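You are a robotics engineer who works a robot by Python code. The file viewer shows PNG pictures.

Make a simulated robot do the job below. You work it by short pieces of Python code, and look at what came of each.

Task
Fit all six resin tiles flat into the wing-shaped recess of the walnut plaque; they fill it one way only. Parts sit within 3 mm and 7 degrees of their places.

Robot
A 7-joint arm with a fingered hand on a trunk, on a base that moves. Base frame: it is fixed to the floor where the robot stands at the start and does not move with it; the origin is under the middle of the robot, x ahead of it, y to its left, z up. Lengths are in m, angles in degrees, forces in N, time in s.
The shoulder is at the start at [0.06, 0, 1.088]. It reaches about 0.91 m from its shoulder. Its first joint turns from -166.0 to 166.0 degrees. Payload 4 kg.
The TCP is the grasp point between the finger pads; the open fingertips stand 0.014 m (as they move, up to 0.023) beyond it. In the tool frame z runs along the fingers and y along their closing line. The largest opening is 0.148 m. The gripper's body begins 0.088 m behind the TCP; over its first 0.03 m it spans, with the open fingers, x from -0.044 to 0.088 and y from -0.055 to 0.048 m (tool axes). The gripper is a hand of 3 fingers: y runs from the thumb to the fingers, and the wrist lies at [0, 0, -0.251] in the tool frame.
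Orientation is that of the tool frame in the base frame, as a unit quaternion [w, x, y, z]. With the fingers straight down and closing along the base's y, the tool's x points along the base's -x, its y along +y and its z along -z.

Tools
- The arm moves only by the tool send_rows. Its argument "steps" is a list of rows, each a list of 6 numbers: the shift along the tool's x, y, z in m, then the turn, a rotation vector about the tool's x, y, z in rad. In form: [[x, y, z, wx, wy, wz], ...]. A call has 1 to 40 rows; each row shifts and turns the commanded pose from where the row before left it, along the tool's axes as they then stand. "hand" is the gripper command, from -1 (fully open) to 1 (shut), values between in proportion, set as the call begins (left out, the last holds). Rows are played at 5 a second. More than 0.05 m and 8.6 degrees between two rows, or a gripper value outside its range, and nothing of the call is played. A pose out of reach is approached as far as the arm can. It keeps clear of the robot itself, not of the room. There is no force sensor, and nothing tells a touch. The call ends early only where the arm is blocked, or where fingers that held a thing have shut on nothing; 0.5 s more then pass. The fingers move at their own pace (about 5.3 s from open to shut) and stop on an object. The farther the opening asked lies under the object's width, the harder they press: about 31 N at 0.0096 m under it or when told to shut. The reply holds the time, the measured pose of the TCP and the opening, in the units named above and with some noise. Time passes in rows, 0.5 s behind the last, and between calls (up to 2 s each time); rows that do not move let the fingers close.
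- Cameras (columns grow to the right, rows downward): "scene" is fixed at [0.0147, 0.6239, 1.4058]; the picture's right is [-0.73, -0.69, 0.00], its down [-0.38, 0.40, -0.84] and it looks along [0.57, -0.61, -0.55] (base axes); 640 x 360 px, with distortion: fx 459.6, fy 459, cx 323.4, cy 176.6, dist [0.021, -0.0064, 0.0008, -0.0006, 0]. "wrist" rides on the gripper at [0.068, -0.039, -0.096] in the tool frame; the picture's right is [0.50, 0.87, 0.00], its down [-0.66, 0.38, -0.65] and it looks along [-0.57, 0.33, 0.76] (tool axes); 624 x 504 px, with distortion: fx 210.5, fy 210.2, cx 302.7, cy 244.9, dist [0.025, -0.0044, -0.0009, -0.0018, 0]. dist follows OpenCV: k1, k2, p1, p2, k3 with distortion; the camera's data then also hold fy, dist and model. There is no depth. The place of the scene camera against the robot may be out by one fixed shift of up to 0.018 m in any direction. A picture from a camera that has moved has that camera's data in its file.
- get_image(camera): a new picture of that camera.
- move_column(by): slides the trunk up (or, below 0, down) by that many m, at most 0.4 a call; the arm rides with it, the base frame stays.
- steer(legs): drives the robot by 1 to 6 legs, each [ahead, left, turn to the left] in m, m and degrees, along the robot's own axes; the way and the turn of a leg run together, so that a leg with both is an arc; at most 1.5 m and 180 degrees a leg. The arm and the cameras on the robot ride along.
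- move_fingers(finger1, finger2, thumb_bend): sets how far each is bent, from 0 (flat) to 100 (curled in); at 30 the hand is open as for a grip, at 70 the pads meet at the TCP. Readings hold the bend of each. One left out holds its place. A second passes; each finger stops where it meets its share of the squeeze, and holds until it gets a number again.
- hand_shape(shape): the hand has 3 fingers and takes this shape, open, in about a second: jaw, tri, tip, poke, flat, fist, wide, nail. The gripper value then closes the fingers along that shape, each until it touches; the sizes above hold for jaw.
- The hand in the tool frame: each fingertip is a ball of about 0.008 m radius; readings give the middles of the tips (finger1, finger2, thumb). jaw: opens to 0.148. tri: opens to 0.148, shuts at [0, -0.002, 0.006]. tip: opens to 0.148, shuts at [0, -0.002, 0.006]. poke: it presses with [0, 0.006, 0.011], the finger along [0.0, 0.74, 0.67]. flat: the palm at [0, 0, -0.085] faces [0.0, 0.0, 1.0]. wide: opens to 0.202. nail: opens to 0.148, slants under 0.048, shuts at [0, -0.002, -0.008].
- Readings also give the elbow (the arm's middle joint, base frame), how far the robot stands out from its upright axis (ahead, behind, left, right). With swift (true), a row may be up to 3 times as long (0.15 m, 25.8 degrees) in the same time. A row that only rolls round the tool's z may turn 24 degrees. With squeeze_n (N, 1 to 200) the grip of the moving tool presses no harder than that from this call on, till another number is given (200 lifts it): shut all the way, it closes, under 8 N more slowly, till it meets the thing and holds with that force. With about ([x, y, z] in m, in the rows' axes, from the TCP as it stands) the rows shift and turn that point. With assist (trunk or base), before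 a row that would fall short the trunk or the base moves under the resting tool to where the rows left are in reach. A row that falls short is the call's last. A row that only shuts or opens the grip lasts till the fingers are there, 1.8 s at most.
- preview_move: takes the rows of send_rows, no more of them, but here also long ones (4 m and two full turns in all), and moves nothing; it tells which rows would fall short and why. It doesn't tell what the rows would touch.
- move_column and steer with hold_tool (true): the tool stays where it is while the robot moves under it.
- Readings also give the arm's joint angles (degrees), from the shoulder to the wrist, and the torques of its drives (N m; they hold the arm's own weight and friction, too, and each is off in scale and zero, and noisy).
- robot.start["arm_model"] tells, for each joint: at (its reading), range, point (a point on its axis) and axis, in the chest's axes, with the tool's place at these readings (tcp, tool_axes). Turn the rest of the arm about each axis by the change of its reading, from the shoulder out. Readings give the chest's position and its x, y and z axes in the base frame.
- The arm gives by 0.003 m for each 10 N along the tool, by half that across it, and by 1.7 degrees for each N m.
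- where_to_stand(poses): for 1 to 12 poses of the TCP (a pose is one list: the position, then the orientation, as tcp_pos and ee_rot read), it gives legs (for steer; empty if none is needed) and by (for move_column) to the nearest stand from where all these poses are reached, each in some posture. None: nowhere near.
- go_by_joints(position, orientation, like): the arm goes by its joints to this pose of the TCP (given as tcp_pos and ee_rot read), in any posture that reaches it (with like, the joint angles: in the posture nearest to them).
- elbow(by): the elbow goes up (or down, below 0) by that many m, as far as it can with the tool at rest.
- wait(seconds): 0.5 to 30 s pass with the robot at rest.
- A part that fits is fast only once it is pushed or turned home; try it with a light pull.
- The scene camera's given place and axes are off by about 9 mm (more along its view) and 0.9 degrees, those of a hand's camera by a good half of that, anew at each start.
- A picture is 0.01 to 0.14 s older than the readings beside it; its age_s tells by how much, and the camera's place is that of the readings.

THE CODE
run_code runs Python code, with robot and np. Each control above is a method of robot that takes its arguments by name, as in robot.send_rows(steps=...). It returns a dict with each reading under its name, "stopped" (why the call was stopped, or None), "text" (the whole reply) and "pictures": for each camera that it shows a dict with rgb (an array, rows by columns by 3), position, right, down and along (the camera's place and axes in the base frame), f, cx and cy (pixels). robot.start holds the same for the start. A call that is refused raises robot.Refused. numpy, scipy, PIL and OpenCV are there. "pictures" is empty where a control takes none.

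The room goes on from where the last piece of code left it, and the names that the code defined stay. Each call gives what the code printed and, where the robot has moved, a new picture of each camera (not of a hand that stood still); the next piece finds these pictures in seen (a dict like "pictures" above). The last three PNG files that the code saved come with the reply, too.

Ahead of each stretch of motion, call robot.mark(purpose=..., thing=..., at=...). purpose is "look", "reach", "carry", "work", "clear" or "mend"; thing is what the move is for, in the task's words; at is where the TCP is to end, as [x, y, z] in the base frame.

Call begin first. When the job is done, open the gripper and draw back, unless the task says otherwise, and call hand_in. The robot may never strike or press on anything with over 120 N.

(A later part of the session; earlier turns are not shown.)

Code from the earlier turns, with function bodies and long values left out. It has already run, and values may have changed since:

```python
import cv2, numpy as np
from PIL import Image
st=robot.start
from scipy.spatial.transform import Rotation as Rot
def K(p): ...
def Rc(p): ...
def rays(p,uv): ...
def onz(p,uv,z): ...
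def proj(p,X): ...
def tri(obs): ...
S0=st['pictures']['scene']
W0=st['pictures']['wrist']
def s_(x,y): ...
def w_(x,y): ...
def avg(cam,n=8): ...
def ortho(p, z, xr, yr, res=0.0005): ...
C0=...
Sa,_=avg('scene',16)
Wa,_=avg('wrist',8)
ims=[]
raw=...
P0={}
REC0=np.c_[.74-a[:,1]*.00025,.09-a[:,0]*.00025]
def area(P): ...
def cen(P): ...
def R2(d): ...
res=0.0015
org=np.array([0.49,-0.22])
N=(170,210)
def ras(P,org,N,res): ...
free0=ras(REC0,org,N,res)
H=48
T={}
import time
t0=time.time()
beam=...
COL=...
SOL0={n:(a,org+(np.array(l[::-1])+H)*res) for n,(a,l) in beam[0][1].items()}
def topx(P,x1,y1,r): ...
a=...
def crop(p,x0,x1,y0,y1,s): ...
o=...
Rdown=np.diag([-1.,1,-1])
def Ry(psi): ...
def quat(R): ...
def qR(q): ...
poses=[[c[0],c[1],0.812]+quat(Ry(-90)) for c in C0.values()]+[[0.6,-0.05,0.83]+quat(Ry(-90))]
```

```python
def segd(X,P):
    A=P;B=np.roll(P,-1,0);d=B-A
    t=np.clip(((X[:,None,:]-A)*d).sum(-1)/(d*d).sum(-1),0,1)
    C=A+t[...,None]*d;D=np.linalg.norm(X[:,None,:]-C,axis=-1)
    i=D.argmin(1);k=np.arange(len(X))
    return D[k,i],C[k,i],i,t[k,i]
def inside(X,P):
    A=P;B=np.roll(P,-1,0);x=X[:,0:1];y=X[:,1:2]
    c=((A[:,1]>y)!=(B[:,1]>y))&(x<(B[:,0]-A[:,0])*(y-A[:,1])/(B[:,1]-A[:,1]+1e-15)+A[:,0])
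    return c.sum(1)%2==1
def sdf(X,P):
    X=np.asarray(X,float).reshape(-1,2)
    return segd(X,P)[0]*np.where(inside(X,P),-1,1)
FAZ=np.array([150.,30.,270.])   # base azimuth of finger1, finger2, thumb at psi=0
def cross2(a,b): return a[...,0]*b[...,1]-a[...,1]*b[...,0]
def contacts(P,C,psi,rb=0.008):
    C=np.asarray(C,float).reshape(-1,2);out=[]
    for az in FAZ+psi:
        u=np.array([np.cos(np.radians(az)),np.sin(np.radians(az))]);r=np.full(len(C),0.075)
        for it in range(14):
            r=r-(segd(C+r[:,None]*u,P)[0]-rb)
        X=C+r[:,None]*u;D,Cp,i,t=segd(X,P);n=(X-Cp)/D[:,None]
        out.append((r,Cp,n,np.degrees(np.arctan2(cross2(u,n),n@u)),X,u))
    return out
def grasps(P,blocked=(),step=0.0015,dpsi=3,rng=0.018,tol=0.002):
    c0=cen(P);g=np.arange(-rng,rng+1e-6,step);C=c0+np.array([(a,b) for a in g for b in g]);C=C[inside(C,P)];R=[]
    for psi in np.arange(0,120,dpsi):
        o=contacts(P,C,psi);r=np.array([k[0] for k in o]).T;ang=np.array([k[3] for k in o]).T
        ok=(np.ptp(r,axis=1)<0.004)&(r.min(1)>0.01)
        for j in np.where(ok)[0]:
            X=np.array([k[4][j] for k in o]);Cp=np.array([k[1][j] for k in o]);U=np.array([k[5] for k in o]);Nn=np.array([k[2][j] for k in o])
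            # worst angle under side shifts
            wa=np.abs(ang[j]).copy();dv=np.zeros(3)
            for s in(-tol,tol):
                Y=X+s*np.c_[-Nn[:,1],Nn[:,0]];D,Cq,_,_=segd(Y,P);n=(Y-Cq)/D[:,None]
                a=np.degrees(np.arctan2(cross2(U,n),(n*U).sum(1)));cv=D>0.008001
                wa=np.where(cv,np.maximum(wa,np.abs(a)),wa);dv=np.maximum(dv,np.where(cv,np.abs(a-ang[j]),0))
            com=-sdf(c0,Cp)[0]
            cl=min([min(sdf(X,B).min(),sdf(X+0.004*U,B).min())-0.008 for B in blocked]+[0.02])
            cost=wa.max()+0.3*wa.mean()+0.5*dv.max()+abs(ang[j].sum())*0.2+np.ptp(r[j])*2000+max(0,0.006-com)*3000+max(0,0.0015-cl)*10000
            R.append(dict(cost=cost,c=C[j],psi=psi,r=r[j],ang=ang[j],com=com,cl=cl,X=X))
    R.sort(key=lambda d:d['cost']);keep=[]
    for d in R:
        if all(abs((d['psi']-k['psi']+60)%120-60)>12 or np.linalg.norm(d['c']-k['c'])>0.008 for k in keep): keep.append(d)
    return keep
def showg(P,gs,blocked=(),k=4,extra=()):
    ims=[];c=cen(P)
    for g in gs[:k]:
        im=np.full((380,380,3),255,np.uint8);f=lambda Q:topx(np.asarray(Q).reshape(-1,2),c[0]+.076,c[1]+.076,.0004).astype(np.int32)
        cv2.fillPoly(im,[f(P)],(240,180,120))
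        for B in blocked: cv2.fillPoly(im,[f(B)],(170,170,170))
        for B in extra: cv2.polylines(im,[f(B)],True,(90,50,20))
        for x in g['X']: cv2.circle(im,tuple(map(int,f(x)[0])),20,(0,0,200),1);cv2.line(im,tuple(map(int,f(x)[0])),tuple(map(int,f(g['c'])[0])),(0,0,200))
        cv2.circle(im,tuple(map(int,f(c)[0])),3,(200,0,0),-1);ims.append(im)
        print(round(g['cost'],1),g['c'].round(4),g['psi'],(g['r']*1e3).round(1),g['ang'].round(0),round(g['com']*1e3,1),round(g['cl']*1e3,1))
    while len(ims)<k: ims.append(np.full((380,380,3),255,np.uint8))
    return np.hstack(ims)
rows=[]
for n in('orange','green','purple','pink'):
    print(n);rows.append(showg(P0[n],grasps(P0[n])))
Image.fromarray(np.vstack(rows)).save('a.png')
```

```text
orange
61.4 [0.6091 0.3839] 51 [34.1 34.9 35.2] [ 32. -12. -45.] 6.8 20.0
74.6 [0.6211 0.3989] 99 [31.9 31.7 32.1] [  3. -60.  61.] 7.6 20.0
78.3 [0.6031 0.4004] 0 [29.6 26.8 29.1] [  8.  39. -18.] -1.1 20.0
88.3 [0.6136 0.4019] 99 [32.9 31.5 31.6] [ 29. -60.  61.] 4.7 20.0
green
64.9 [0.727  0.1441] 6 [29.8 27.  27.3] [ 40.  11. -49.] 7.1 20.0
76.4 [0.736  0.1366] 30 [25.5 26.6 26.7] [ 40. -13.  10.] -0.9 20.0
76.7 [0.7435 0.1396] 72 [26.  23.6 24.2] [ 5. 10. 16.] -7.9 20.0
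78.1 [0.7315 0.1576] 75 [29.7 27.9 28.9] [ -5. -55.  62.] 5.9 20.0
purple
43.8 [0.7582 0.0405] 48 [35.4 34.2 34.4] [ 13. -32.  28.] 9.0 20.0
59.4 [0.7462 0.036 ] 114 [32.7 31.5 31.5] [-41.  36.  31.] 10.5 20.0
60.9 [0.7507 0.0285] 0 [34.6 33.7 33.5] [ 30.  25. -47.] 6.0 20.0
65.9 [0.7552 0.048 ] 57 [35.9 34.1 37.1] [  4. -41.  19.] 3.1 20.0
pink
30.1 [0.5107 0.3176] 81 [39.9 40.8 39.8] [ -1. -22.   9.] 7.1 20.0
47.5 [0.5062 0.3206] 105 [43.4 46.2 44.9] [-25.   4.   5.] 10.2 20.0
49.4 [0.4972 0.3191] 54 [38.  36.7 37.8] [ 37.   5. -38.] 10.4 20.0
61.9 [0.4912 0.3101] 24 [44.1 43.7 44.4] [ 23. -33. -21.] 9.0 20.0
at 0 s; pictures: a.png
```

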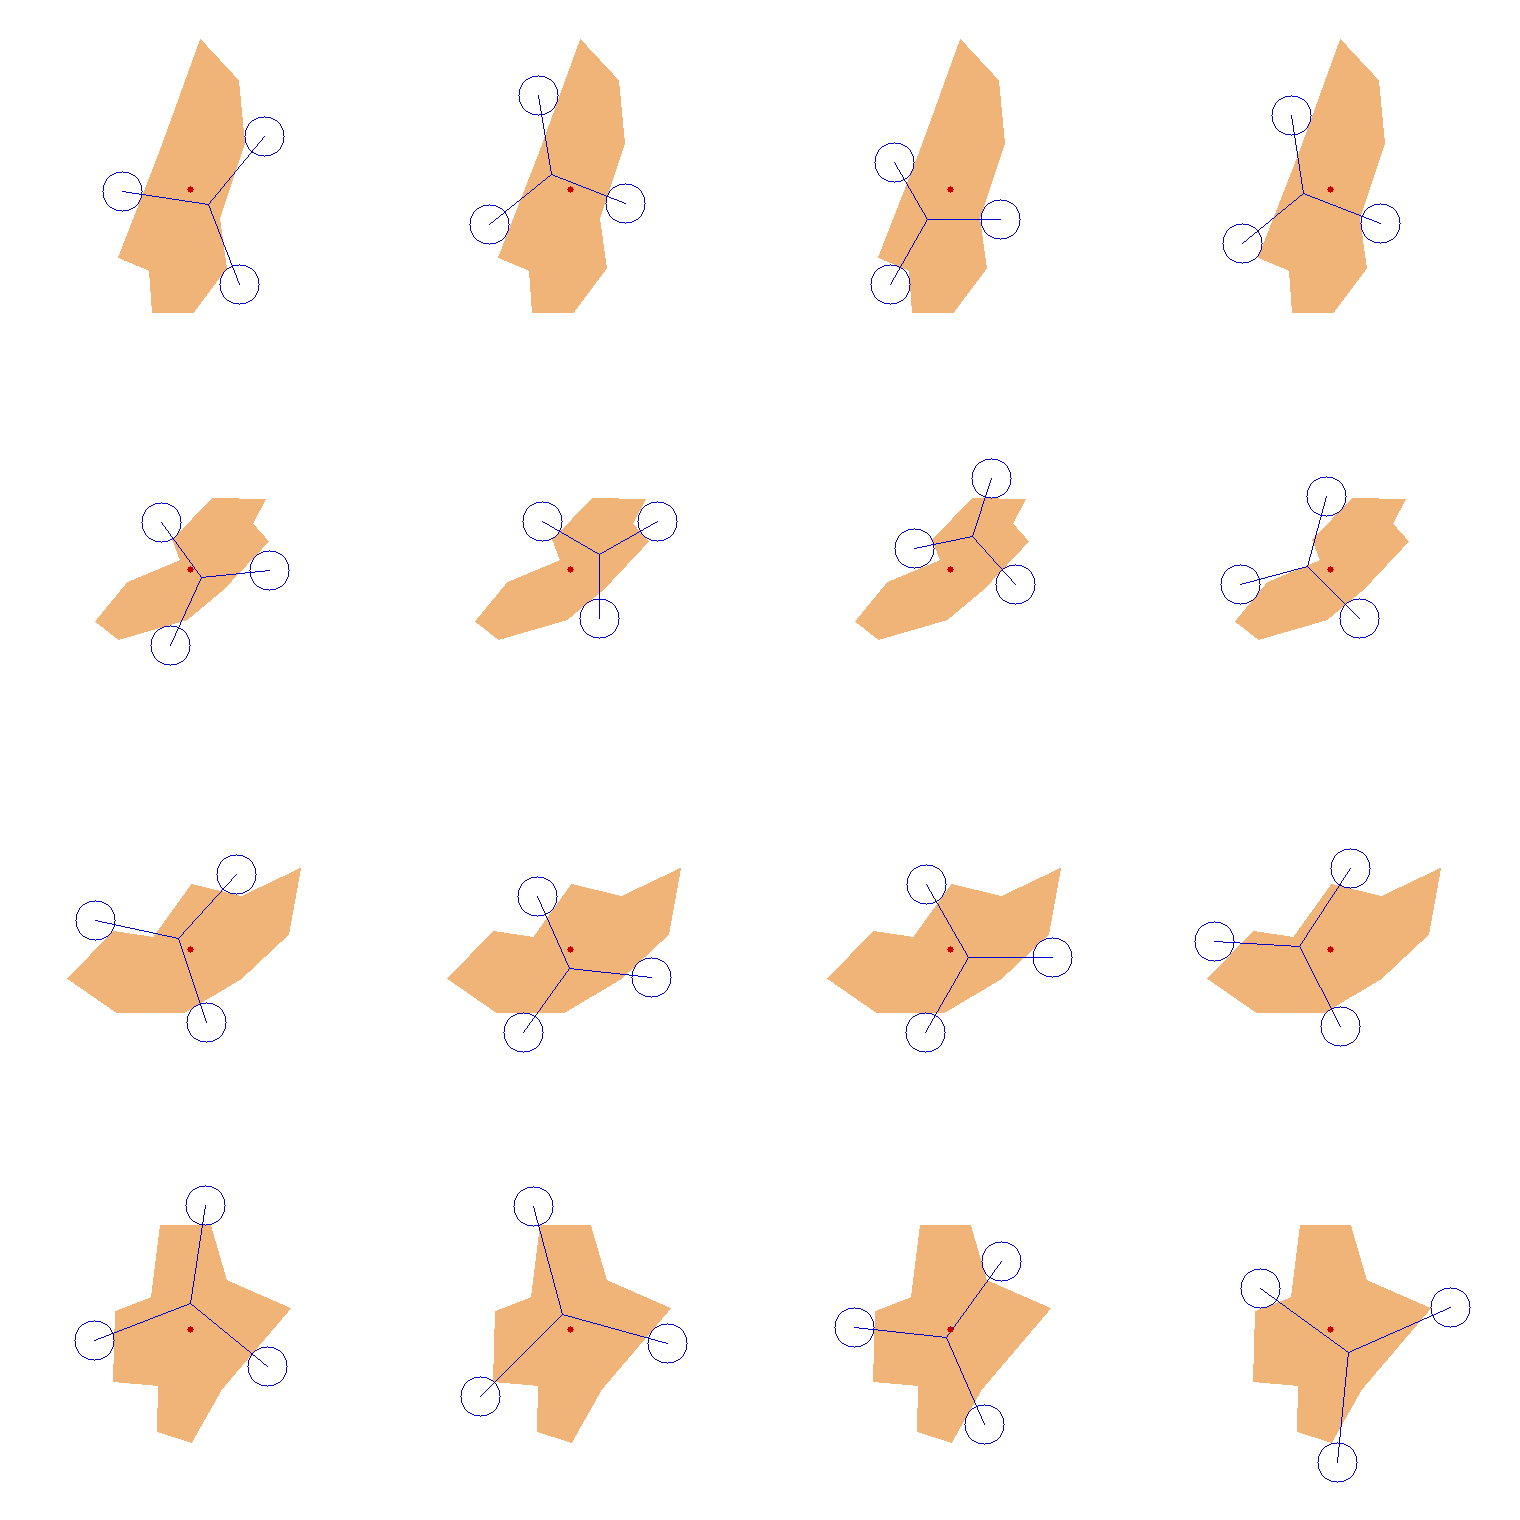

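```python
from scipy.interpolate import PchipInterpolator, CubicSpline
LOG=[];VIEWS={}
def psi_of(R): 
    M=R@Rdown.T;return np.degrees(np.arctan2(M[1,0],M[0,0]))
def rep(r):
    global last
    last=r;LOG.append({k:v for k,v in r.items() if k!='pictures'})
    R=qR(r['ee_rot'])
    print('t',r['clock'],'stop',r['stopped'],'tcp',r['tcp_pos'],'psi',round(psi_of(R),2),'z',R[:,2].round(4),'w',r['width'],'bend',r['bend'],'\n tips',r['fingertips'],'\n q',r['joint angles'],'tau',r['joint torques'],'chest',r['chest position'])
    return r
def hv(rad): return float(np.clip(1-2*(2*rad-0.016)/0.148,-1,1))
def rows_from(poses,p,R):
    out=[]
    for p2,R2_ in poses:
        out.append([*map(float,R.T@(p2-p)),*map(float,Rot.from_matrix(R.T@R2_).as_rotvec())]);p,R=p2,R2_
    return out
def path(wps,v=0.04,w=14.,nmin=3):
    # wps: (x,y,z,psi), first is the present pose; eased spline
    W=np.array(wps,float);d=np.maximum(np.linalg.norm(np.diff(W[:,:3],axis=0),axis=1)/v,np.abs(np.diff(W[:,3]))/w);d=np.maximum(d,1e-3)
    s=np.r_[0,np.cumsum(d)];f=PchipInterpolator(s,W);n=max(nmin,int(np.ceil(s[-1]*1.1)))
    while True:
        t=(np.arange(n)+.5);ramp=min(3.,n/2);vel=np.minimum(1,np.minimum(t,n-t)/ramp);u=np.cumsum(vel)/vel.sum()
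        Q=f(u*s[-1]);D=np.diff(np.vstack([W[0],Q]),axis=0)
        if np.linalg.norm(D[:,:3],axis=1).max()<=min(v*1.15,0.049) and np.abs(D[:,3]).max()<=8.4: return Q
        n+=1
def go(wps,v=0.04,hold=0,nmin=3,dry=False,**kw):
    global CMD
    Q=path([CMD]+[list(x) for x in wps],v,8.,nmin)
    rows=rows_from([(q[:3],Ry(q[3])) for q in Q],np.array(CMD[:3]),Ry(CMD[3]))+[[0.]*6]*hold
    if dry:
        print(len(rows),robot.preview_move(steps=rows)['text']);return Q
    r=robot.send_rows(steps=rows,**kw);CMD=list(Q[-1]);print('rows',len(rows),'cmd',np.round(CMD,4));return rep(r)
def snap(name,n=4,scene=True):
    w,_=avg('wrist',n);w.pop('_all');w['read']={k:v for k,v in last.items() if k!='pictures'};w['cmd']=list(CMD)
    if scene:
        s,_=avg('scene',n);s.pop('_all');w['scene']=s
    VIEWS[name]=w;return w
last=st;CMD=[*st['tcp_pos'],0.];snap('start')
robot.mark(purpose='reach',thing='resin tiles',at=[0.431,-0.166,1.05])
r=rep(robot.steer(legs=[[0.14,0.02,0]]));print(r['text'])
```

```text
t 1.8 stop None tcp [0.4334, -0.1656, 1.0501] psi 0.11 z [ 0.  0. -1.] w 0.1481 bend [30.0, 30.0, 30.0] 
 tips [[0.0713, 0.041, 0.0063], [-0.0708, 0.0416, 0.006], [0.0005, -0.0814, 0.0058]] 
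 q [39.3, -6.7, 0.6, 125.9, 0.1, 60.8, -128.8] tau [-0.18, -5.7, 0.03, -5.19, -0.07, 0.03, 0.02] chest [0.1417, 0.0197, 1.0881]
clock: 1.8
tcp_pos: [0.4334, -0.1656, 1.0501]
ee_rot: [0.0, -0.001, 1.0, 0.0]
width: 0.1481
shape: jaw
bend: [30.0, 30.0, 30.0]
fingertips: [[0.0713, 0.041, 0.0063], [-0.0708, 0.0416, 0.006], [0.0005, -0.0814, 0.0058]]
joint angles: [39.3, -6.7, 0.6, 125.9, 0.1, 60.8, -128.8]
joint torques: [-0.18, -5.7, 0.03, -5.19, -0.07, 0.03, 0.02]
elbow: [0.201, 0.0227, 1.4264]
trunk travel left (down, up): [-0.523, 0.067]
robot x, y, heading: [0.1409, 0.0187, 0.3]
stands out: [0.375, 0.303, 0.329, 0.283]
chest position: [0.1417, 0.0197, 1.0881]
chest axes: [[1.0, 0.0016, -0.0003], [-0.0016, 1.0, -0.0001], [0.0003, 0.0001, 1.0]]
at 2 s; pictures: scene, wrist
```

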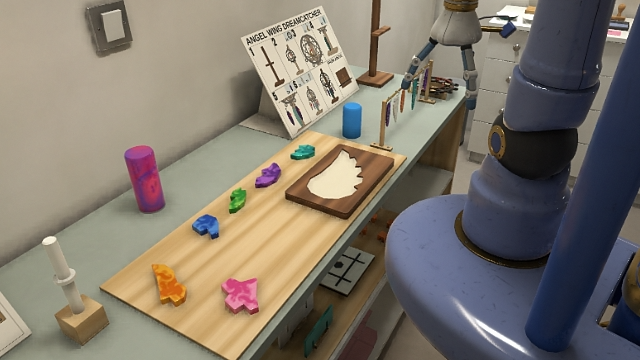

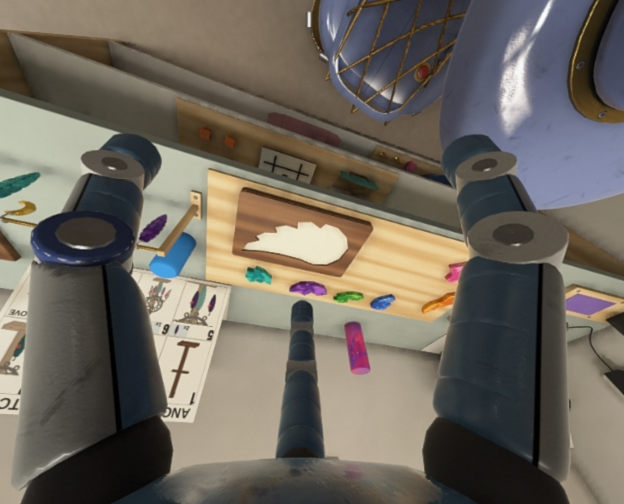

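```python
CMD=[*last['tcp_pos'],0.11];snap('v0')
robot.mark(purpose='look',thing='wing-shaped recess of the walnut plaque',at=[0.668,-0.075,0.91])
go([(0.668,-0.075,0.91,-34)],hand=hv(0.047))
v=snap('v1')
crop(v,100,520,0,300,3).save('a.png')
Image.fromarray(ortho(v,0.805,(0.48,0.85),(-0.25,0.32),0.0004)).save('b.png')
```

```text
rows 10 cmd [  0.668  -0.075   0.91  -34.   ]
t 4.3 stop None tcp [0.6682, -0.075, 0.91] psi -33.97 z [-0.0018 -0.0057 -1.    ] w 0.0768 bend [49.0, 49.0, 49.0] 
 tips [[0.0398, 0.0227, 0.0063], [-0.04, 0.0226, 0.0067], [0.0005, -0.0471, 0.0059]] 
 q [15.9, 32.9, 5.9, 99.4, -4.7, 48.0, -63.8] tau [0.2, -14.73, 0.77, -4.41, 0.01, -0.02, -0.06] chest [0.1407, 0.0203, 1.0882]
at 4 s; pictures: scene, wrist, a.png, b.png
```

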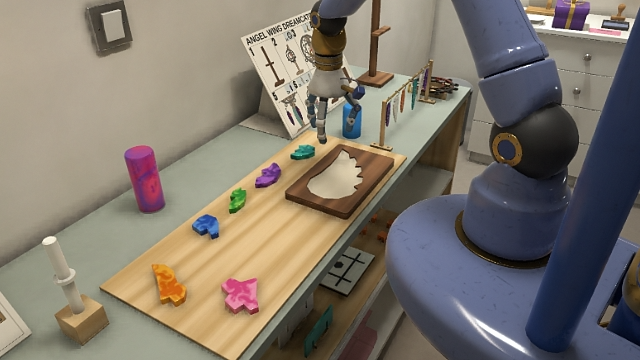

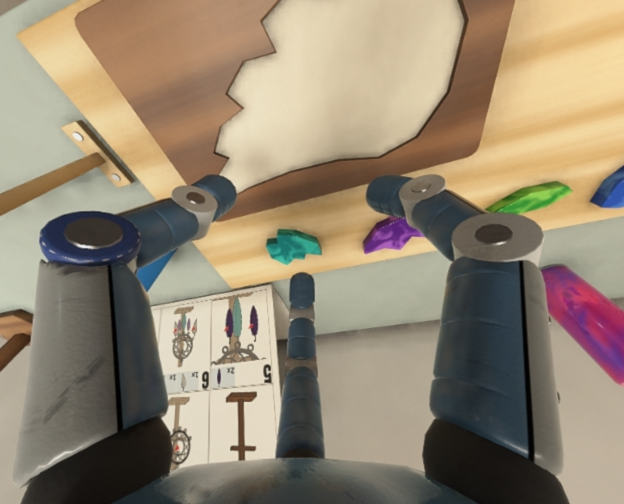

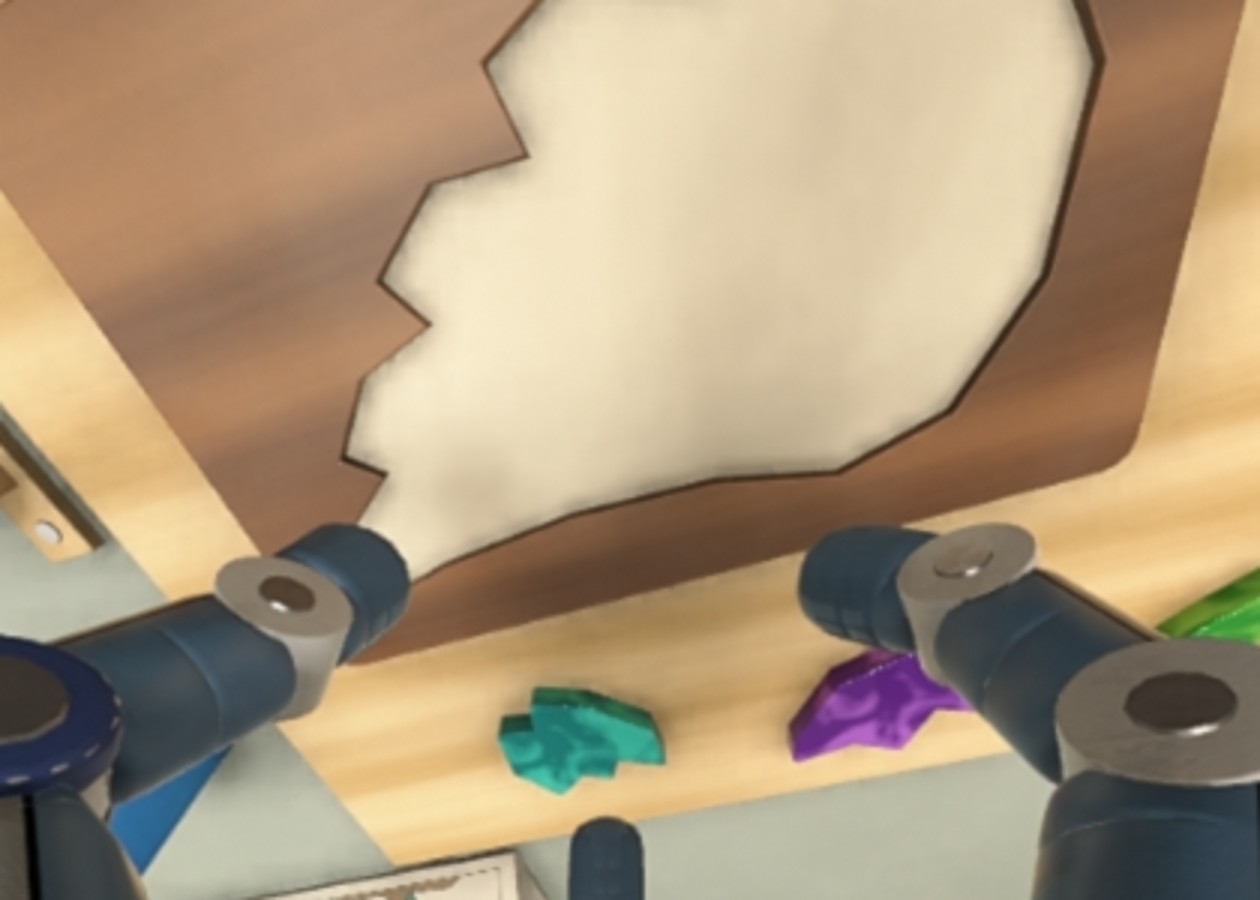

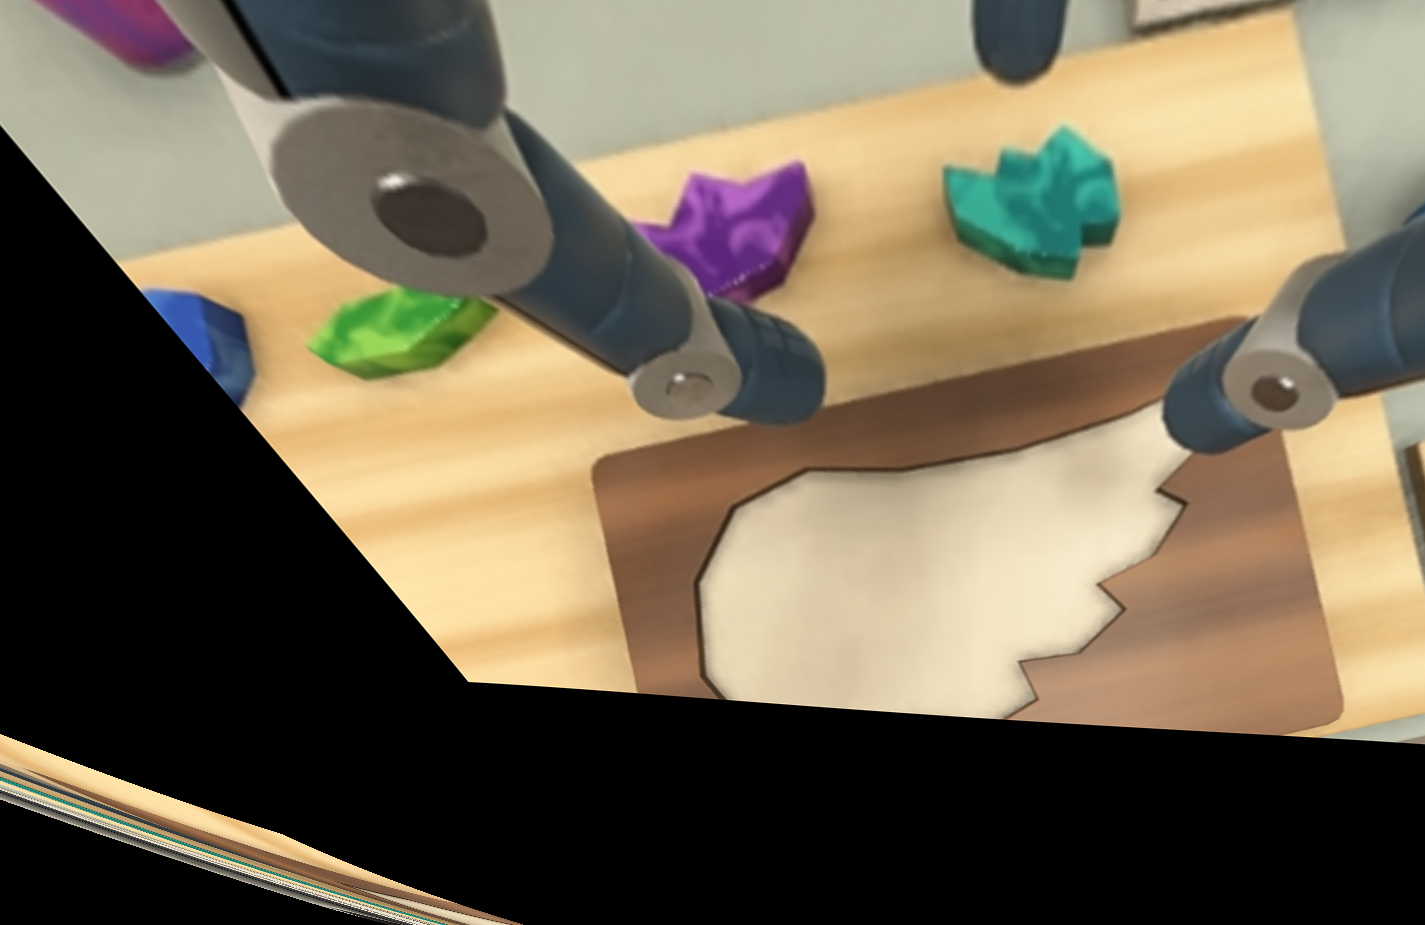

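```python
robot.mark(purpose='look',thing='resin tiles, on the way to the orange tile',at=[0.705,0.11,0.915])
go([(0.705,0.11,0.915,-62)])
v=snap('v2')
Image.fromarray(ortho(v,0.803,(0.48,0.85),(-0.22,0.35),0.0004)).save('b.png')
```

```text
rows 8 cmd [  0.705   0.11    0.915 -62.   ]
t 6.4 stop None tcp [0.7045, 0.1088, 0.9152] psi -62.01 z [ 0.  0. -1.] w 0.0769 bend [49.0, 49.0, 49.0] 
 tips [[0.0398, 0.0227, 0.0063], [-0.04, 0.0226, 0.0067], [0.0005, -0.0471, 0.0059]] 
 q [-9.0, 37.3, 1.3, 90.2, -1.0, 52.5, -17.2] tau [0.06, -15.71, 0.43, -4.83, 0.04, 0.0, -0.05] chest [0.1408, 0.0204, 1.0882]
at 6 s; pictures: scene, wrist, b.png
```

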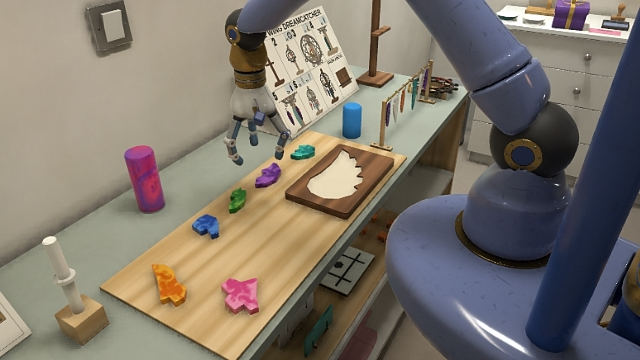

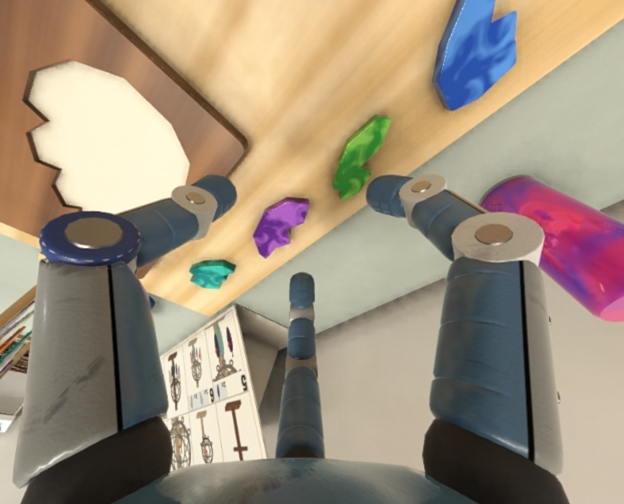

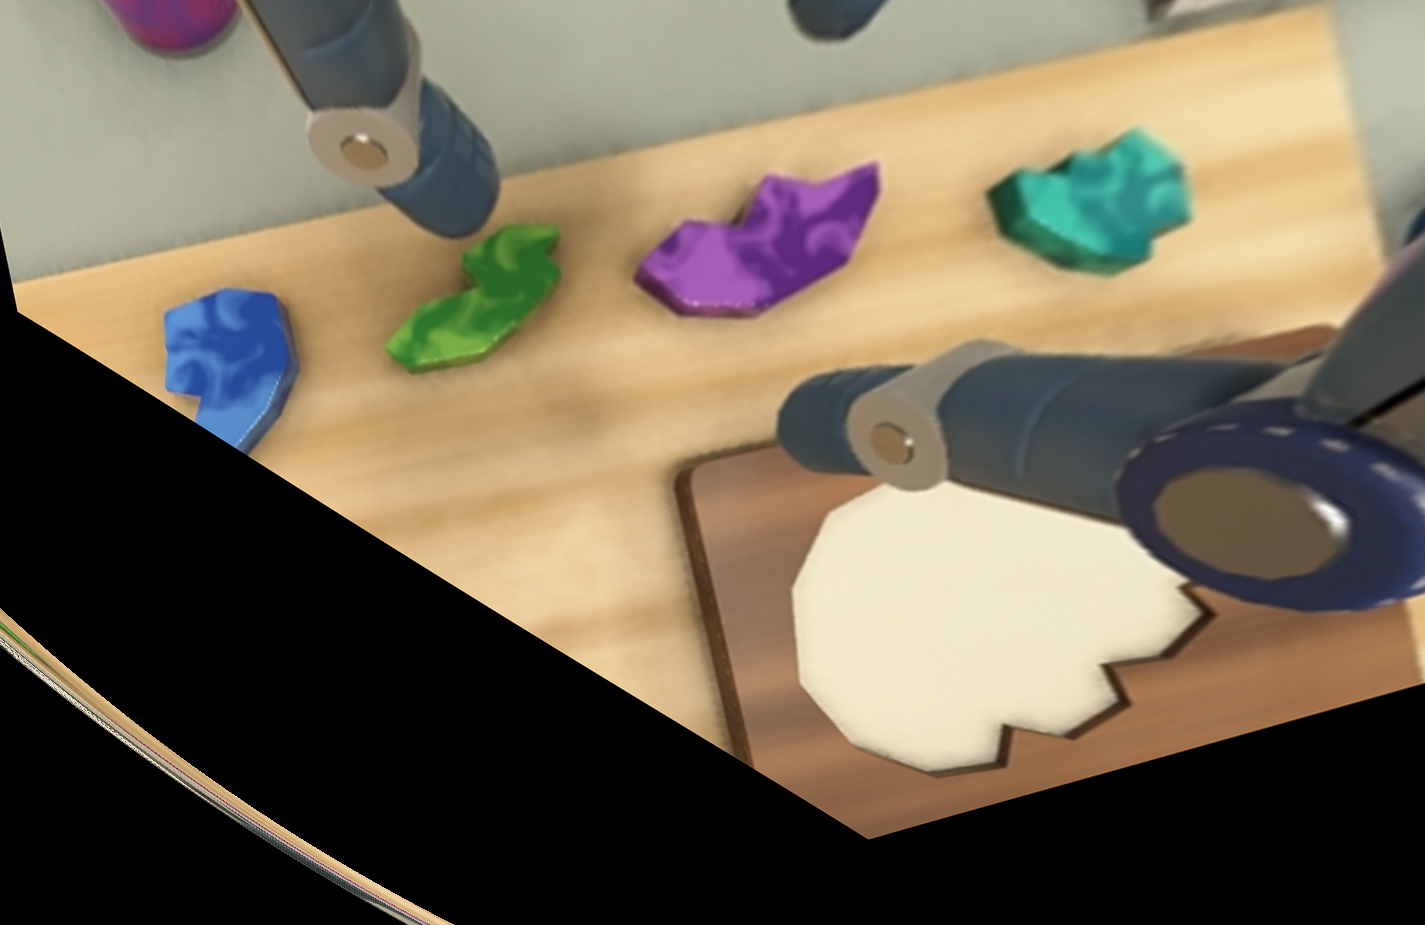

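```python
def cell(p,n,z=0.803,c=None,half=0.052,res=0.0002):
    c=C0[n] if c is None else c;k=int(round(2*half/res))
    return ortho(p,z,(c[0]-half,c[0]+half),(c[1]-half,c[1]+half),res)[:k,:k].copy()
C1={'green':(0.731,0.16),'purple':(0.755,0.045),'teal':(0.772,-0.092),'blue':(0.70,0.257)}
sel=[('v2','green'),('v2','purple'),('v2','blue'),('v1','teal'),('v2','teal'),('v0','blue')]
ims=[cell(VIEWS[a],n,c=C1[n]) for a,n in sel]
Image.fromarray(np.vstack([np.hstack(ims[:3]),np.hstack(ims[3:])])).save('a.png')
print(VIEWS['v2']['read']['ee_rot'],VIEWS['v1']['read']['ee_rot'])
for k,v in VIEWS.items():
    R=qR(v['read']['ee_rot']);print(k,(R.T@(v['position']-v['read']['tcp_pos'])).round(4),(R.T@Rc(v)).T.round(4).tolist())
```

```text
[0.0, 0.515, 0.857, 0.0] [0.0, 0.292, 0.956, -0.003]
start [ 0.0655 -0.0383 -0.0968] [[0.4981, 0.8671, 0.0005], [-0.6562, 0.3773, -0.6535], [-0.5668, 0.3252, 0.7569]]
v0 [ 0.0667 -0.038  -0.0964] [[0.4991, 0.8666, 0.0005], [-0.6564, 0.3784, -0.6527], [-0.5658, 0.3254, 0.7576]]
v1 [ 0.0674 -0.0373 -0.0977] [[0.5017, 0.865, -0.0001], [-0.6552, 0.38, -0.6529], [-0.5648, 0.3277, 0.7574]]
v2 [ 0.0683 -0.038  -0.0965] [[0.5, 0.866, -0.0032], [-0.6566, 0.3766, -0.6535], [-0.5647, 0.3289, 0.7569]]
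at 6 s; pictures: a.png
```

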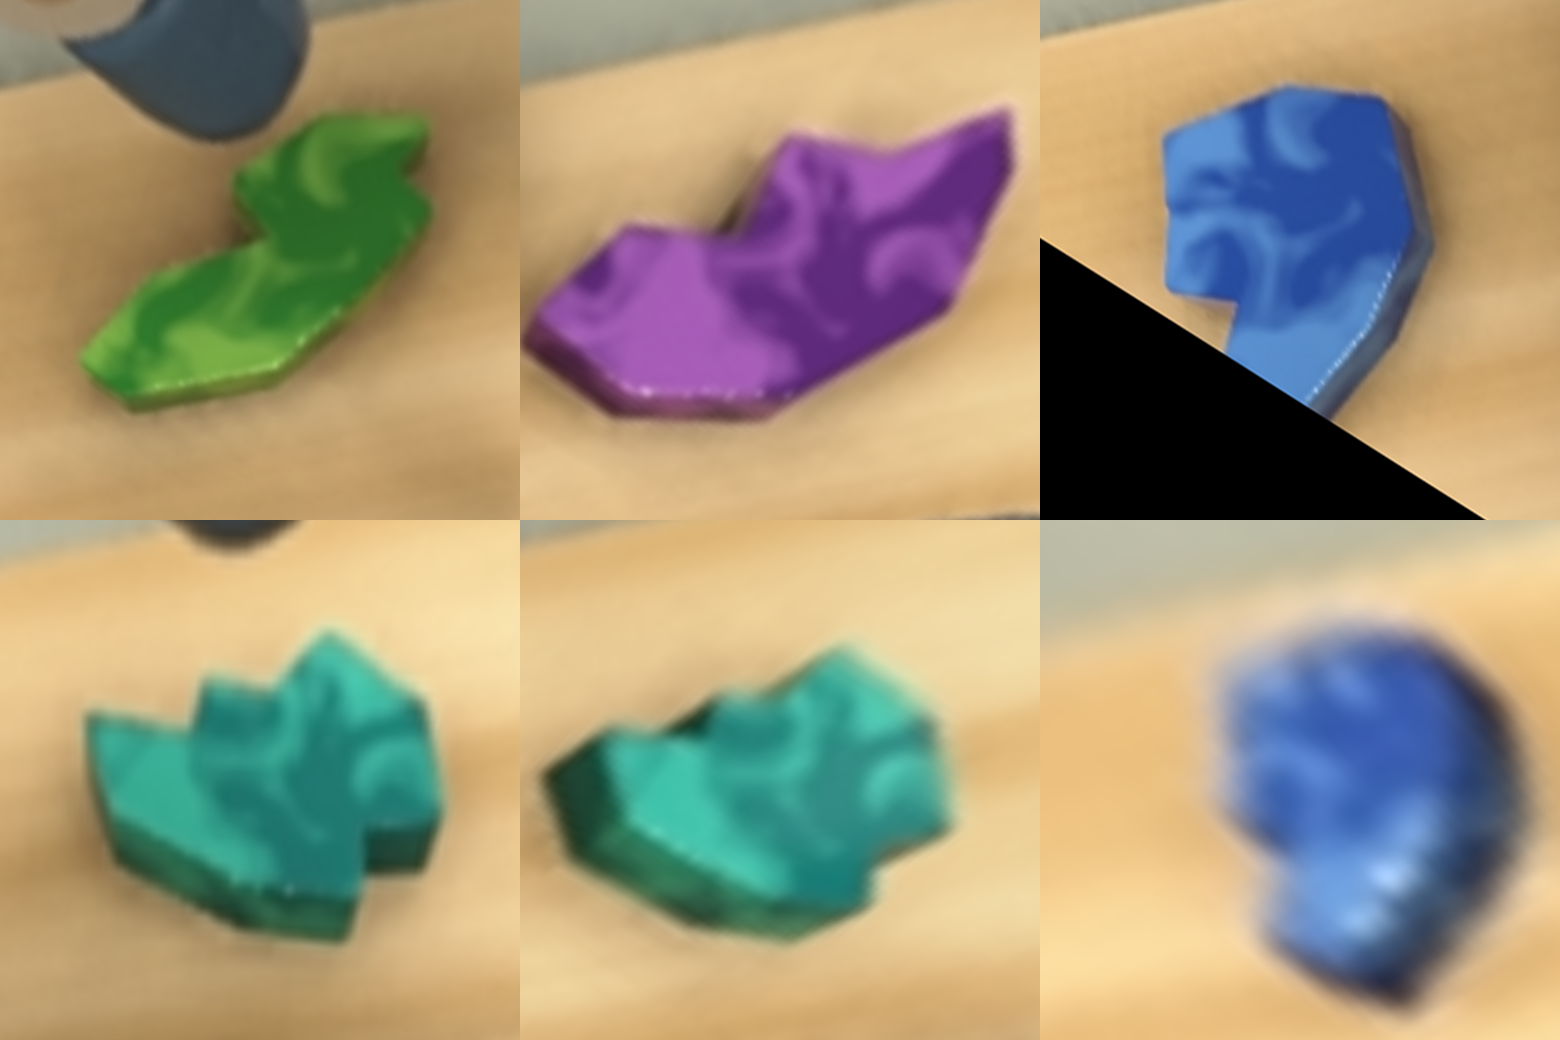

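```python
from scipy.optimize import least_squares
from scipy.ndimage import map_coordinates, gaussian_filter1d
raw={'green':([(322,114),(428,118),(402,170),(432,205),(350,308),(278,368),(122,395),(82,358),(142,280),(268,235),(233,180)],0,0),
'purple':([(1010,108),(1014,168),(952,305),(785,395),(625,392),(538,312),(625,224),(738,237),(790,133),(888,153)],520,0),
'blue':([(1285,85),(1383,97),(1413,230),(1372,322),(1275,434),(1207,422),(1238,303),(1168,290),(1163,135)],1040,0),
'teal':([(328,632),(425,700),(443,822),(365,825),(358,892),(240,882),(110,812),(86,712),(190,730),(203,678),(275,688)],0,520)}
P1=dict(P0)
for n,(pts,ox,oy) in raw.items():
    a=np.array(pts,float)-[ox,oy];c=C1[n];P1[n]=np.c_[c[0]+.052-a[:,1]*.0002,c[1]+.052-a[:,0]*.0002]
def fr(pts,x1,y1,r): a=np.array(pts,float);return np.c_[x1-a[:,1]*r,y1-a[:,0]*r]
def relev(v,P,z0,z1): return onz(v,proj(v,np.c_[P,np.full(len(P),z0)]),z1)[:,:2]
A=relev(VIEWS['v1'],fr([(1158,490),(1187,503),(1154,554),(1099,584),(1126,608),(1080,653),(1020,662),(1038,699)],.85,.32,.0004),.805,.812)
B=relev(VIEWS['v2'],fr([(1074,740),(1012,729),(1007,767),(938,777),(852,746)],.85,.35,.0004),.803,.812)
Cc=relev(VIEWS['v1'],fr([(699,676),(695,582),(733,506),(806,468),(902,467),(1015,448),(1125,412)],.85,.32,.0004),.805,.812)
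off=A[0]-REC0[2];print(off)
REC1=np.vstack([REC0[:2]+off,A,B,Cc]);print(len(REC1),len(REC0),((REC1-REC0)*1e3).round(1).tolist())
PLQ=relev(VIEWS['v1'],fr([(589,458),(1259,311),(1347,718),(677,865)],.85,.32,.0004),.805,.812)
BRD=onz(Sa,np.array([(248,719),(771,326),(1017,394),(590,905)])/2.5-.5,0.79)[:,:2]
print(PLQ,BRD)
for n in C1: print(n,((cen(P1[n])-cen(P0[n]))*1e3).round(1),area(P1[n])*1e6)
```

```text
[-0.00190385  0.00940602]
22 22 [[-1.9, 9.4], [-1.9, 9.4], [-1.9, 9.4], [1.3, 5.2], [2.1, 4.7], [1.3, 9.2], [1.3, 5.0], [0.9, 5.8], [1.7, 9.0], [-2.6, 7.0], [0.2, 10.4], [1.9, 11.6], [0.3, 8.5], [2.2, 6.2], [1.6, 7.8], [1.3, 9.2], [1.3, 7.0], [3.2, 4.8], [1.6, 4.1], [2.7, 0.8], [1.8, 4.6], [3.2, 2.2]]
[[ 0.66420434  0.07915   ]
 [ 0.72097475 -0.17959951]
 [ 0.56379408 -0.21358452]
 [ 0.50705154  0.04514903]] [[ 0.70277262  0.47711597]
 [ 0.85962093 -0.20502807]
 [ 0.56490834 -0.27300537]
 [ 0.40550508  0.40328664]]
green [0.9 8.4] -1934.42000000002
purple [-0.3  6.5] -3089.1000000000113
teal [1.4 7.5] -2268.5800000000063
blue [ 2.4 10.9] -2416.920000000017
at 6 s; pictures: none, as the robot has not moved
```

```python
src=r'''
HUE={'orange':(32,22),'pink':(335,25),'blue':(218,25),'green':(100,35),'purple':(285,35),'teal':(165,28)}
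def hsv(c):
    return cv2.cvtColor((np.clip(c,0,255)/255).astype(np.float32).reshape(-1,1,3),cv2.COLOR_RGB2HSV).reshape(-1,3)
def is_tile(c,n):
    h=hsv(c);return (np.abs((h[:,0]-HUE[n][0]+180)%360-180)<HUE[n][1])&(h[:,1]>{'orange':0.64,'pink':0.25}.get(n,0.33))
def is_wood(c):
    h=hsv(c);return (h[:,0]>18)&(h[:,0]<58)&(h[:,1]>0.2)&(h[:,1]<0.62)&(h[:,2]>0.35)
def is_cream(c):
    h=hsv(c);return (h[:,0]>25)&(h[:,0]<70)&(h[:,1]<0.32)&(h[:,1]>0.07)&(h[:,2]>0.55)
def is_walnut(c):
    h=hsv(c);return (h[:,0]>5)&(h[:,0]<42)&(h[:,1]>0.28)&(h[:,2]<0.8)
def is_table(c):
    h=hsv(c);return (h[:,0]>48)&(h[:,0]<130)&(h[:,1]<0.22)&(h[:,2]>0.45)
def samp(im,uv):
    uv=uv.astype(np.float32);return cv2.remap(im,uv[...,0],uv[...,1],cv2.INTER_CUBIC,borderMode=cv2.BORDER_REPLICATE)
def rv(v): return cv2.Rodrigues(np.asarray(v,float))[0]
def campose(k,M):
    v=VIEWS[k]
    if '_R' not in v: v['_R']=Rc(v)
    R=v['_R'];p=np.array(v['position']);h=M['sc'] if k.startswith('S') else M['he']
    p=p+R@h[:3];R=R@rv(h[3:]);d=M.get('d_'+k)
    if d is not None: p=p+d[:3];R=rv(d[3:])@R
    return p,R
def mkcam(v,p,R):
    c={k:v[k] for k in('f','fy','cx','cy','dist','rgb')};c.update(position=p,right=R[:,0],down=R[:,1],along=R[:,2]);return c
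def cam(k,M_=None):
    return mkcam(VIEWS[k],*campose(k,M if M_ is None else M_))
def find_edge(c,A,B,N3,fin,fout,W,mask=None,trim=2.5,hide=None,chan=None):
    # edge A-B (3D) with outward normal N3 ; returns picture points
    o=c['position'];Rm=Rc(c);h,w=c['rgb'].shape[:2]
    t=np.linspace(0,1,200);X=A+t[:,None]*(B-A);q=(X-o)@Rm;ok=(q[:,2]>0.02)&(np.hypot(q[:,0],q[:,1])<1.95*q[:,2])
    if ok.sum()<3: return None
    t=t[ok];uv=proj(c,X[ok]);s=np.r_[0,np.cumsum(np.linalg.norm(np.diff(uv,axis=0),axis=1))]
    if s[-1]<2*trim+0.5: return None
    t=np.interp(np.linspace(trim,s[-1]-trim,int(min(400,s[-1]-2*trim))+2),s,t);X=A+t[:,None]*(B-A);uv=proj(c,X)
    d=proj(c,X+1e-4*(B-A))-uv;d/=np.linalg.norm(d,axis=1)[:,None];n=np.c_[-d[:,1],d[:,0]]
    n*=np.sign(((proj(c,X+1e-4*N3)-uv)*n).sum(1))[:,None]
    ok=(uv[:,0]>4)&(uv[:,0]<w-5)&(uv[:,1]>4)&(uv[:,1]<h-5)
    if hide is not None: ok&=~(hide(uv+1.0*n)|hide(uv+2.5*n))
    if mask is not None: ok&=~mask[np.clip(uv[:,1].round().astype(int),0,h-1),np.clip(uv[:,0].round().astype(int),0,w-1)]
    if ok.sum()<2: return None
    uv=uv[ok];n=n[ok];ss=np.arange(-W-4,W+4.01,0.25);im=c['rgb'].astype(np.float32)
    pr=samp(im,uv[:,None,:]+ss[None,:,None]*n[:,None,:]);m,L,_=pr.shape
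    g=gaussian_filter1d(pr,2,axis=1,order=1)*4
    a=fin(pr.reshape(-1,3)).reshape(m,L);b=fout(pr.reshape(-1,3)).reshape(m,L)
    G=g@np.array(chan)
    val=np.roll(a,9,1)&np.roll(b,-9,1)&(np.abs(ss)<=W)[None]&(G>=np.roll(G,1,1))&(G>=np.roll(G,-1,1))&(G>4)
    j=(G*val).argmax(1);i=np.arange(m);ok=val[i,j]
    if ok.sum()<2: return None
    i=i[ok];j=j[ok];y0,y1,y2=G[i,j-1],G[i,j],G[i,j+1];e=ss[j]+0.125*(y0-y2)/(y0-2*y1+y2-1e-9)
    x=np.linalg.norm(uv[i]-uv[i[0]],axis=1);keep=np.abs(e-np.median(e))<max(1.0,W/2)
    if keep.sum()<2: return None
    if keep.sum()>5:
        for it in range(3):
            pf=np.polyfit(x[keep],e[keep],1);r=e-np.polyval(pf,x);keep=np.abs(r)<max(0.3,3*np.median(np.abs(r[keep])))
    P=uv[i][keep]+e[keep,None]*n[i][keep]
    return P
def pack(c,P):
    n=cv2.undistortPointsIter(P.reshape(-1,1,2).astype(float),K(c),np.array(c['dist']),None,None,(3,30,1e-9)).reshape(-1,2)
    k=1 if len(n)<6 else 2 if len(n)<60 else 4
    return [(np.r_[s.mean(0),1.],min(1.,np.sqrt(len(s)/8.))) for s in np.array_split(n,k)]
def prism_hide(c,Top,Bot):
    o=c['position'];q=(np.vstack([Top,Bot])-o)@Rc(c)
    if (q[:,2]<0.02).any() or (np.hypot(q[:,0],q[:,1])>2.6*q[:,2]).any(): return lambda uv:np.zeros(len(uv),bool)
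    a=proj(c,Top);b=proj(c,Bot);n=len(a);polys=[a]+[np.array([a[i],a[(i+1)%n],b[(i+1)%n],b[i]]) for i in range(n)]
    return lambda uv:np.any([inside(uv,Q) for Q in polys],0)
CH={'orange':(0,0.3,0.7),'pink':(0,1,0),'blue':(0.7,0.3,0),'green':(0.6,0.1,0.3),'purple':(0.2,0.8,0),'teal':(0.9,0.1,0)}
def tile_edges(c,n,Top,Bot,W,fout=is_wood,mask=None,others=()):
    hs=[prism_hide(c,Top,Bot)]+list(others);hide=lambda uv:np.any([h(uv) for h in hs],0);up=Top[0]-Bot[0];up/=np.linalg.norm(up);out=[]
    for i in range(len(Top)):
        j=(i+1)%len(Top);N3=np.cross(up,Top[j]-Top[i]);N3/=np.linalg.norm(N3)
        front=(c['position']-Top[i])@N3>0;L=Bot if front else Top
        P=find_edge(c,L[i],L[j],N3,lambda x:is_tile(x,n),fout,W,mask,hide=hide,chan=CH[n])
        if P is not None: out.append((n,i,0 if front else 1,P))
    return out
def z3(P,z): return np.c_[P,np.full(len(P),z)]
def levels(M): z=M['z'];return {0:z[0],1:z[0]+z[1],2:z[2],3:z[2]-z[3]}
def measure(k,W):
    c=cam(k);Z=levels(M);out=[];v=VIEWS[k];mask=v.get('mask')
    for n in v.get('tiles',TILES): out+=tile_edges(c,n,z3(M[n],Z[1]),z3(M[n],Z[0]),W,mask=mask)
    for n in('rec','plq','brd'):
        Pn=M[n]
        for i in range(len(Pn)):
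            j=(i+1)%len(Pn);d=Pn[j]-Pn[i];N3=np.r_[-d[1],d[0],0]/np.linalg.norm(d);side=(c['position'][:2]-Pn[i])@N3[:2]
            if n=='rec': lv=2 if side>0 else 3;a=(is_cream,is_walnut,(-.3,-.5,-.2))
            elif n=='plq': lv=0 if side>0 else 2;a=(is_walnut,is_wood,(.3,.5,.2))
            else:
                if side>0: continue
                lv=0;a=(is_wood,is_table,(-1,0,.3))
            A,B=np.r_[Pn[i],Z[lv]],np.r_[Pn[j],Z[lv]]
            if n!='rec': u=(B-A)/np.linalg.norm(B-A);A=A+u*.014;B=B-u*.014
            P=find_edge(c,A,B,N3,a[0],a[1],W,mask,chan=a[2])
            if P is not None: out.append((n,i,lv,P))
    v['edges']=out;v['obs']=[(n,i,lv,x,w) for n,i,lv,P in out for x,w in pack(c,P)]
def edge_res(p,R,A,B,x,f):
    a=(A-p)@R;b=(B-p)@R;l=np.cross(a,b)
    return -f*(l*x).sum(1)/np.hypot(l[:,0],l[:,1])
OBJ=['orange','pink','blue','green','purple','teal','rec','plq','brd']
def ba(keys,free=None,sp=0.0005,sr=0.0015,extra=None,verbose=True):
    global M,COV,IDX
    for k in keys:
        if not k.startswith('S'): M.setdefault('d_'+k,np.zeros(6))
    free=free or ['he','sc','z','bias']+OBJ+['d_'+k for k in keys if not k.startswith('S')]
    M0={k:np.array(v) for k,v in M.items()};IDX={};s=0
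    for k in free: IDX[k]=slice(s,s+M[k].size);s+=M[k].size
    offs=dict(zip(OBJ,np.r_[0,np.cumsum([len(M[n]) for n in OBJ])]));D={}
    for k in keys:
        o=VIEWS[k]['obs']
        D[k]=(np.array([offs[a[0]]+a[1] for a in o]),np.array([offs[a[0]]+(a[1]+1)%len(M[a[0]]) for a in o]),np.array([a[2] for a in o]),np.array([a[3] for a in o]),
              np.array([a[4]*{'plq':.6,'brd':.5}.get(a[0],1) for a in o]),np.array([{'rec':1,'plq':2,'brd':3}.get(a[0],0) for a in o]))
    def un(x):
        m=dict(M0)
        for k in free: m[k]=M0[k]+x[IDX[k]].reshape(M0[k].shape)*(1e-3 if k!='bias' else 0.1)
        return m
    def vres(m,k):
        ia,ib,lv,x,w,bi=D[k];V=np.vstack([m[n] for n in OBJ]);Z=np.array(list(levels(m).values()))[lv];p,R=campose(k,m)
        return (edge_res(p,R,np.c_[V[ia],Z],np.c_[V[ib],Z],x,VIEWS[k]['f'])-m['bias'][bi+4*k.startswith('S')])*w
    def f(x):
        m=un(x);r=np.concatenate([vres(m,k) for k in keys])/0.2;r=np.sign(r)*np.sqrt(4*np.log1p(r*r/4));R=[r]
        for k in free:
            if k=='he': R.append(m[k]/np.r_[[.004]*3,[.007]*3])
            elif k=='sc': R.append(m[k]/np.r_[[.012]*3,[.015]*3])
            elif k=='bias': R.append(m[k]/0.25)
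            elif k.startswith('d_'): R.append(m[k]/np.r_[[sp]*3,[sr]*3]/(3 if k=='d_start' else 1))
            else: R.append((m[k]-M0[k]).ravel()/0.005)
        if extra: R.append(extra(m))
        return np.concatenate(R)
    r=least_squares(f,np.zeros(s),method='lm' if False else 'trf',diff_step=None,max_nfev=25)
    M=un(r.x);COV=np.linalg.inv(r.jac.T@r.jac);sd=np.sqrt(np.diag(COV))
    if verbose:
        for k in free:
            if k in('he','sc','z'): print(k,(M[k]*1e3).round(2),'+-',sd[IDX[k]].round(2))
        print('bias',M['bias'].round(2))
        for k in (keys if verbose is True else keys[-verbose:]): e=vres(M,k);print(k,len(e),'med',np.median(np.abs(e)).round(3),'rms',e.std().round(2),(M.get('d_'+k,np.zeros(1))*1e3).round(1))
def draw(k,box=None,s=3,prisms=(),c=None,edges=None,model=True):
    c=c or cam(k);h,w=c['rgb'].shape[:2];x0,x1,y0,y1=box or (0,w,0,h);im=np.array(crop(c,x0,x1,y0,y1,s));Z=levels(M)
    f=lambda uv:np.round(((uv-[x0,y0]+.5)*s-.5)*16).astype(np.int32)
    def pl(X,col):
        X=np.vstack([np.linspace(X[i],X[(i+1)%len(X)],8) for i in range(len(X))]);q=(X-c['position'])@Rc(c);ok=np.hypot(q[:,0],q[:,1])<2.2*q[:,2];u=f(np.clip(proj(c,X),-2000,3000))
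        for i in range(len(X)-1):
            if ok[i] and ok[i+1]: cv2.line(im,tuple(map(int,u[i])),tuple(map(int,u[i+1])),col,1,cv2.LINE_AA,4)
    if model:
        for n in VIEWS[k].get('tiles',TILES): pl(z3(M[n],Z[1]),(255,255,255));pl(z3(M[n],Z[0]),(0,0,0))
        pl(z3(M['rec'],Z[2]),(0,255,255));pl(z3(M['plq'],Z[2]),(0,255,255));pl(z3(M['brd'],Z[0]),(0,0,255))
    for T,B in prisms: pl(T,(255,255,255));pl(B,(0,0,0))
    for e in (VIEWS[k].get('edges',[]) if edges is None else edges):
        for u in f(e[3][::2]): cv2.circle(im,tuple(map(int,u)),16,(255,0,0),-1,cv2.LINE_AA,4)
    return Image.fromarray(im)
'''
exec(src)
TILES=list(C0)
VIEWS['S0']={k:v for k,v in Sa.items() if k!='_all'}
M={'he':np.zeros(6),'sc':np.zeros(6),'z':np.array([0.792,0.012,0.812,0.004]),'bias':np.zeros(8),'rec':REC1.copy(),'plq':PLQ.copy(),'brd':BRD+[0.001,0.008]}
for n in TILES: M[n]=P1[n].copy()+([0.001,0.009] if n in('orange','pink') else 0)
M['sc'][:3]=Rc(Sa).T@np.array([0.001,0.008,0.002])
print([area(M[n])<0 for n in OBJ])
keys=['S0','start','v0','v1','v2']
for W in(5,3,2):
    t0=time.time()
    for k in keys: measure(k,W)
    ba(keys,verbose=(W==2));print(time.time()-t0)
draw('v2',(0,624,0,330),2).save('a.png');draw('v1',(0,624,0,330),2).save('b.png');draw('S0',(130,420,120,340),5).save('c.png')
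```

```text
[np.True_, np.True_, np.True_, np.True_, np.True_, np.True_, np.True_, np.True_, np.True_]
3.387941598892212
2.49432373046875
he [  0.6   -1.3   -0.65 -14.     2.85  -7.3 ] +- [0.65 1.75 2.03 1.32 1.44 1.47]
sc [-10.81   5.11  -4.01   6.37   3.78   5.53] +- [2.52 2.88 2.48 1.78 2.31 1.58]
z [795.25  12.15 814.22   4.84] +- [2.61 0.32 2.6  0.29]
bias [-0.15  0.21 -0.16  0.05 -0.03  0.13 -0.06 -0.04]
S0 110 med 0.032 rms 0.09 [0.]
start 89 med 0.054 rms 0.09 [-1.2 -0.6 -0.4 -0.  -0.3  0.9]
v0 119 med 0.055 rms 0.13 [-0.1  0.3  0.1  0.7 -0.3  1. ]
v1 109 med 0.025 rms 0.11 [ 0.4 -0.1 -0.5  1.3 -0.1 -0.3]
v2 99 med 0.041 rms 0.21 [-0.4  0.1  0.5 -1.6  1.  -0.5]
1.660531997680664
at 6 s; pictures: a.png, b.png, c.png
```

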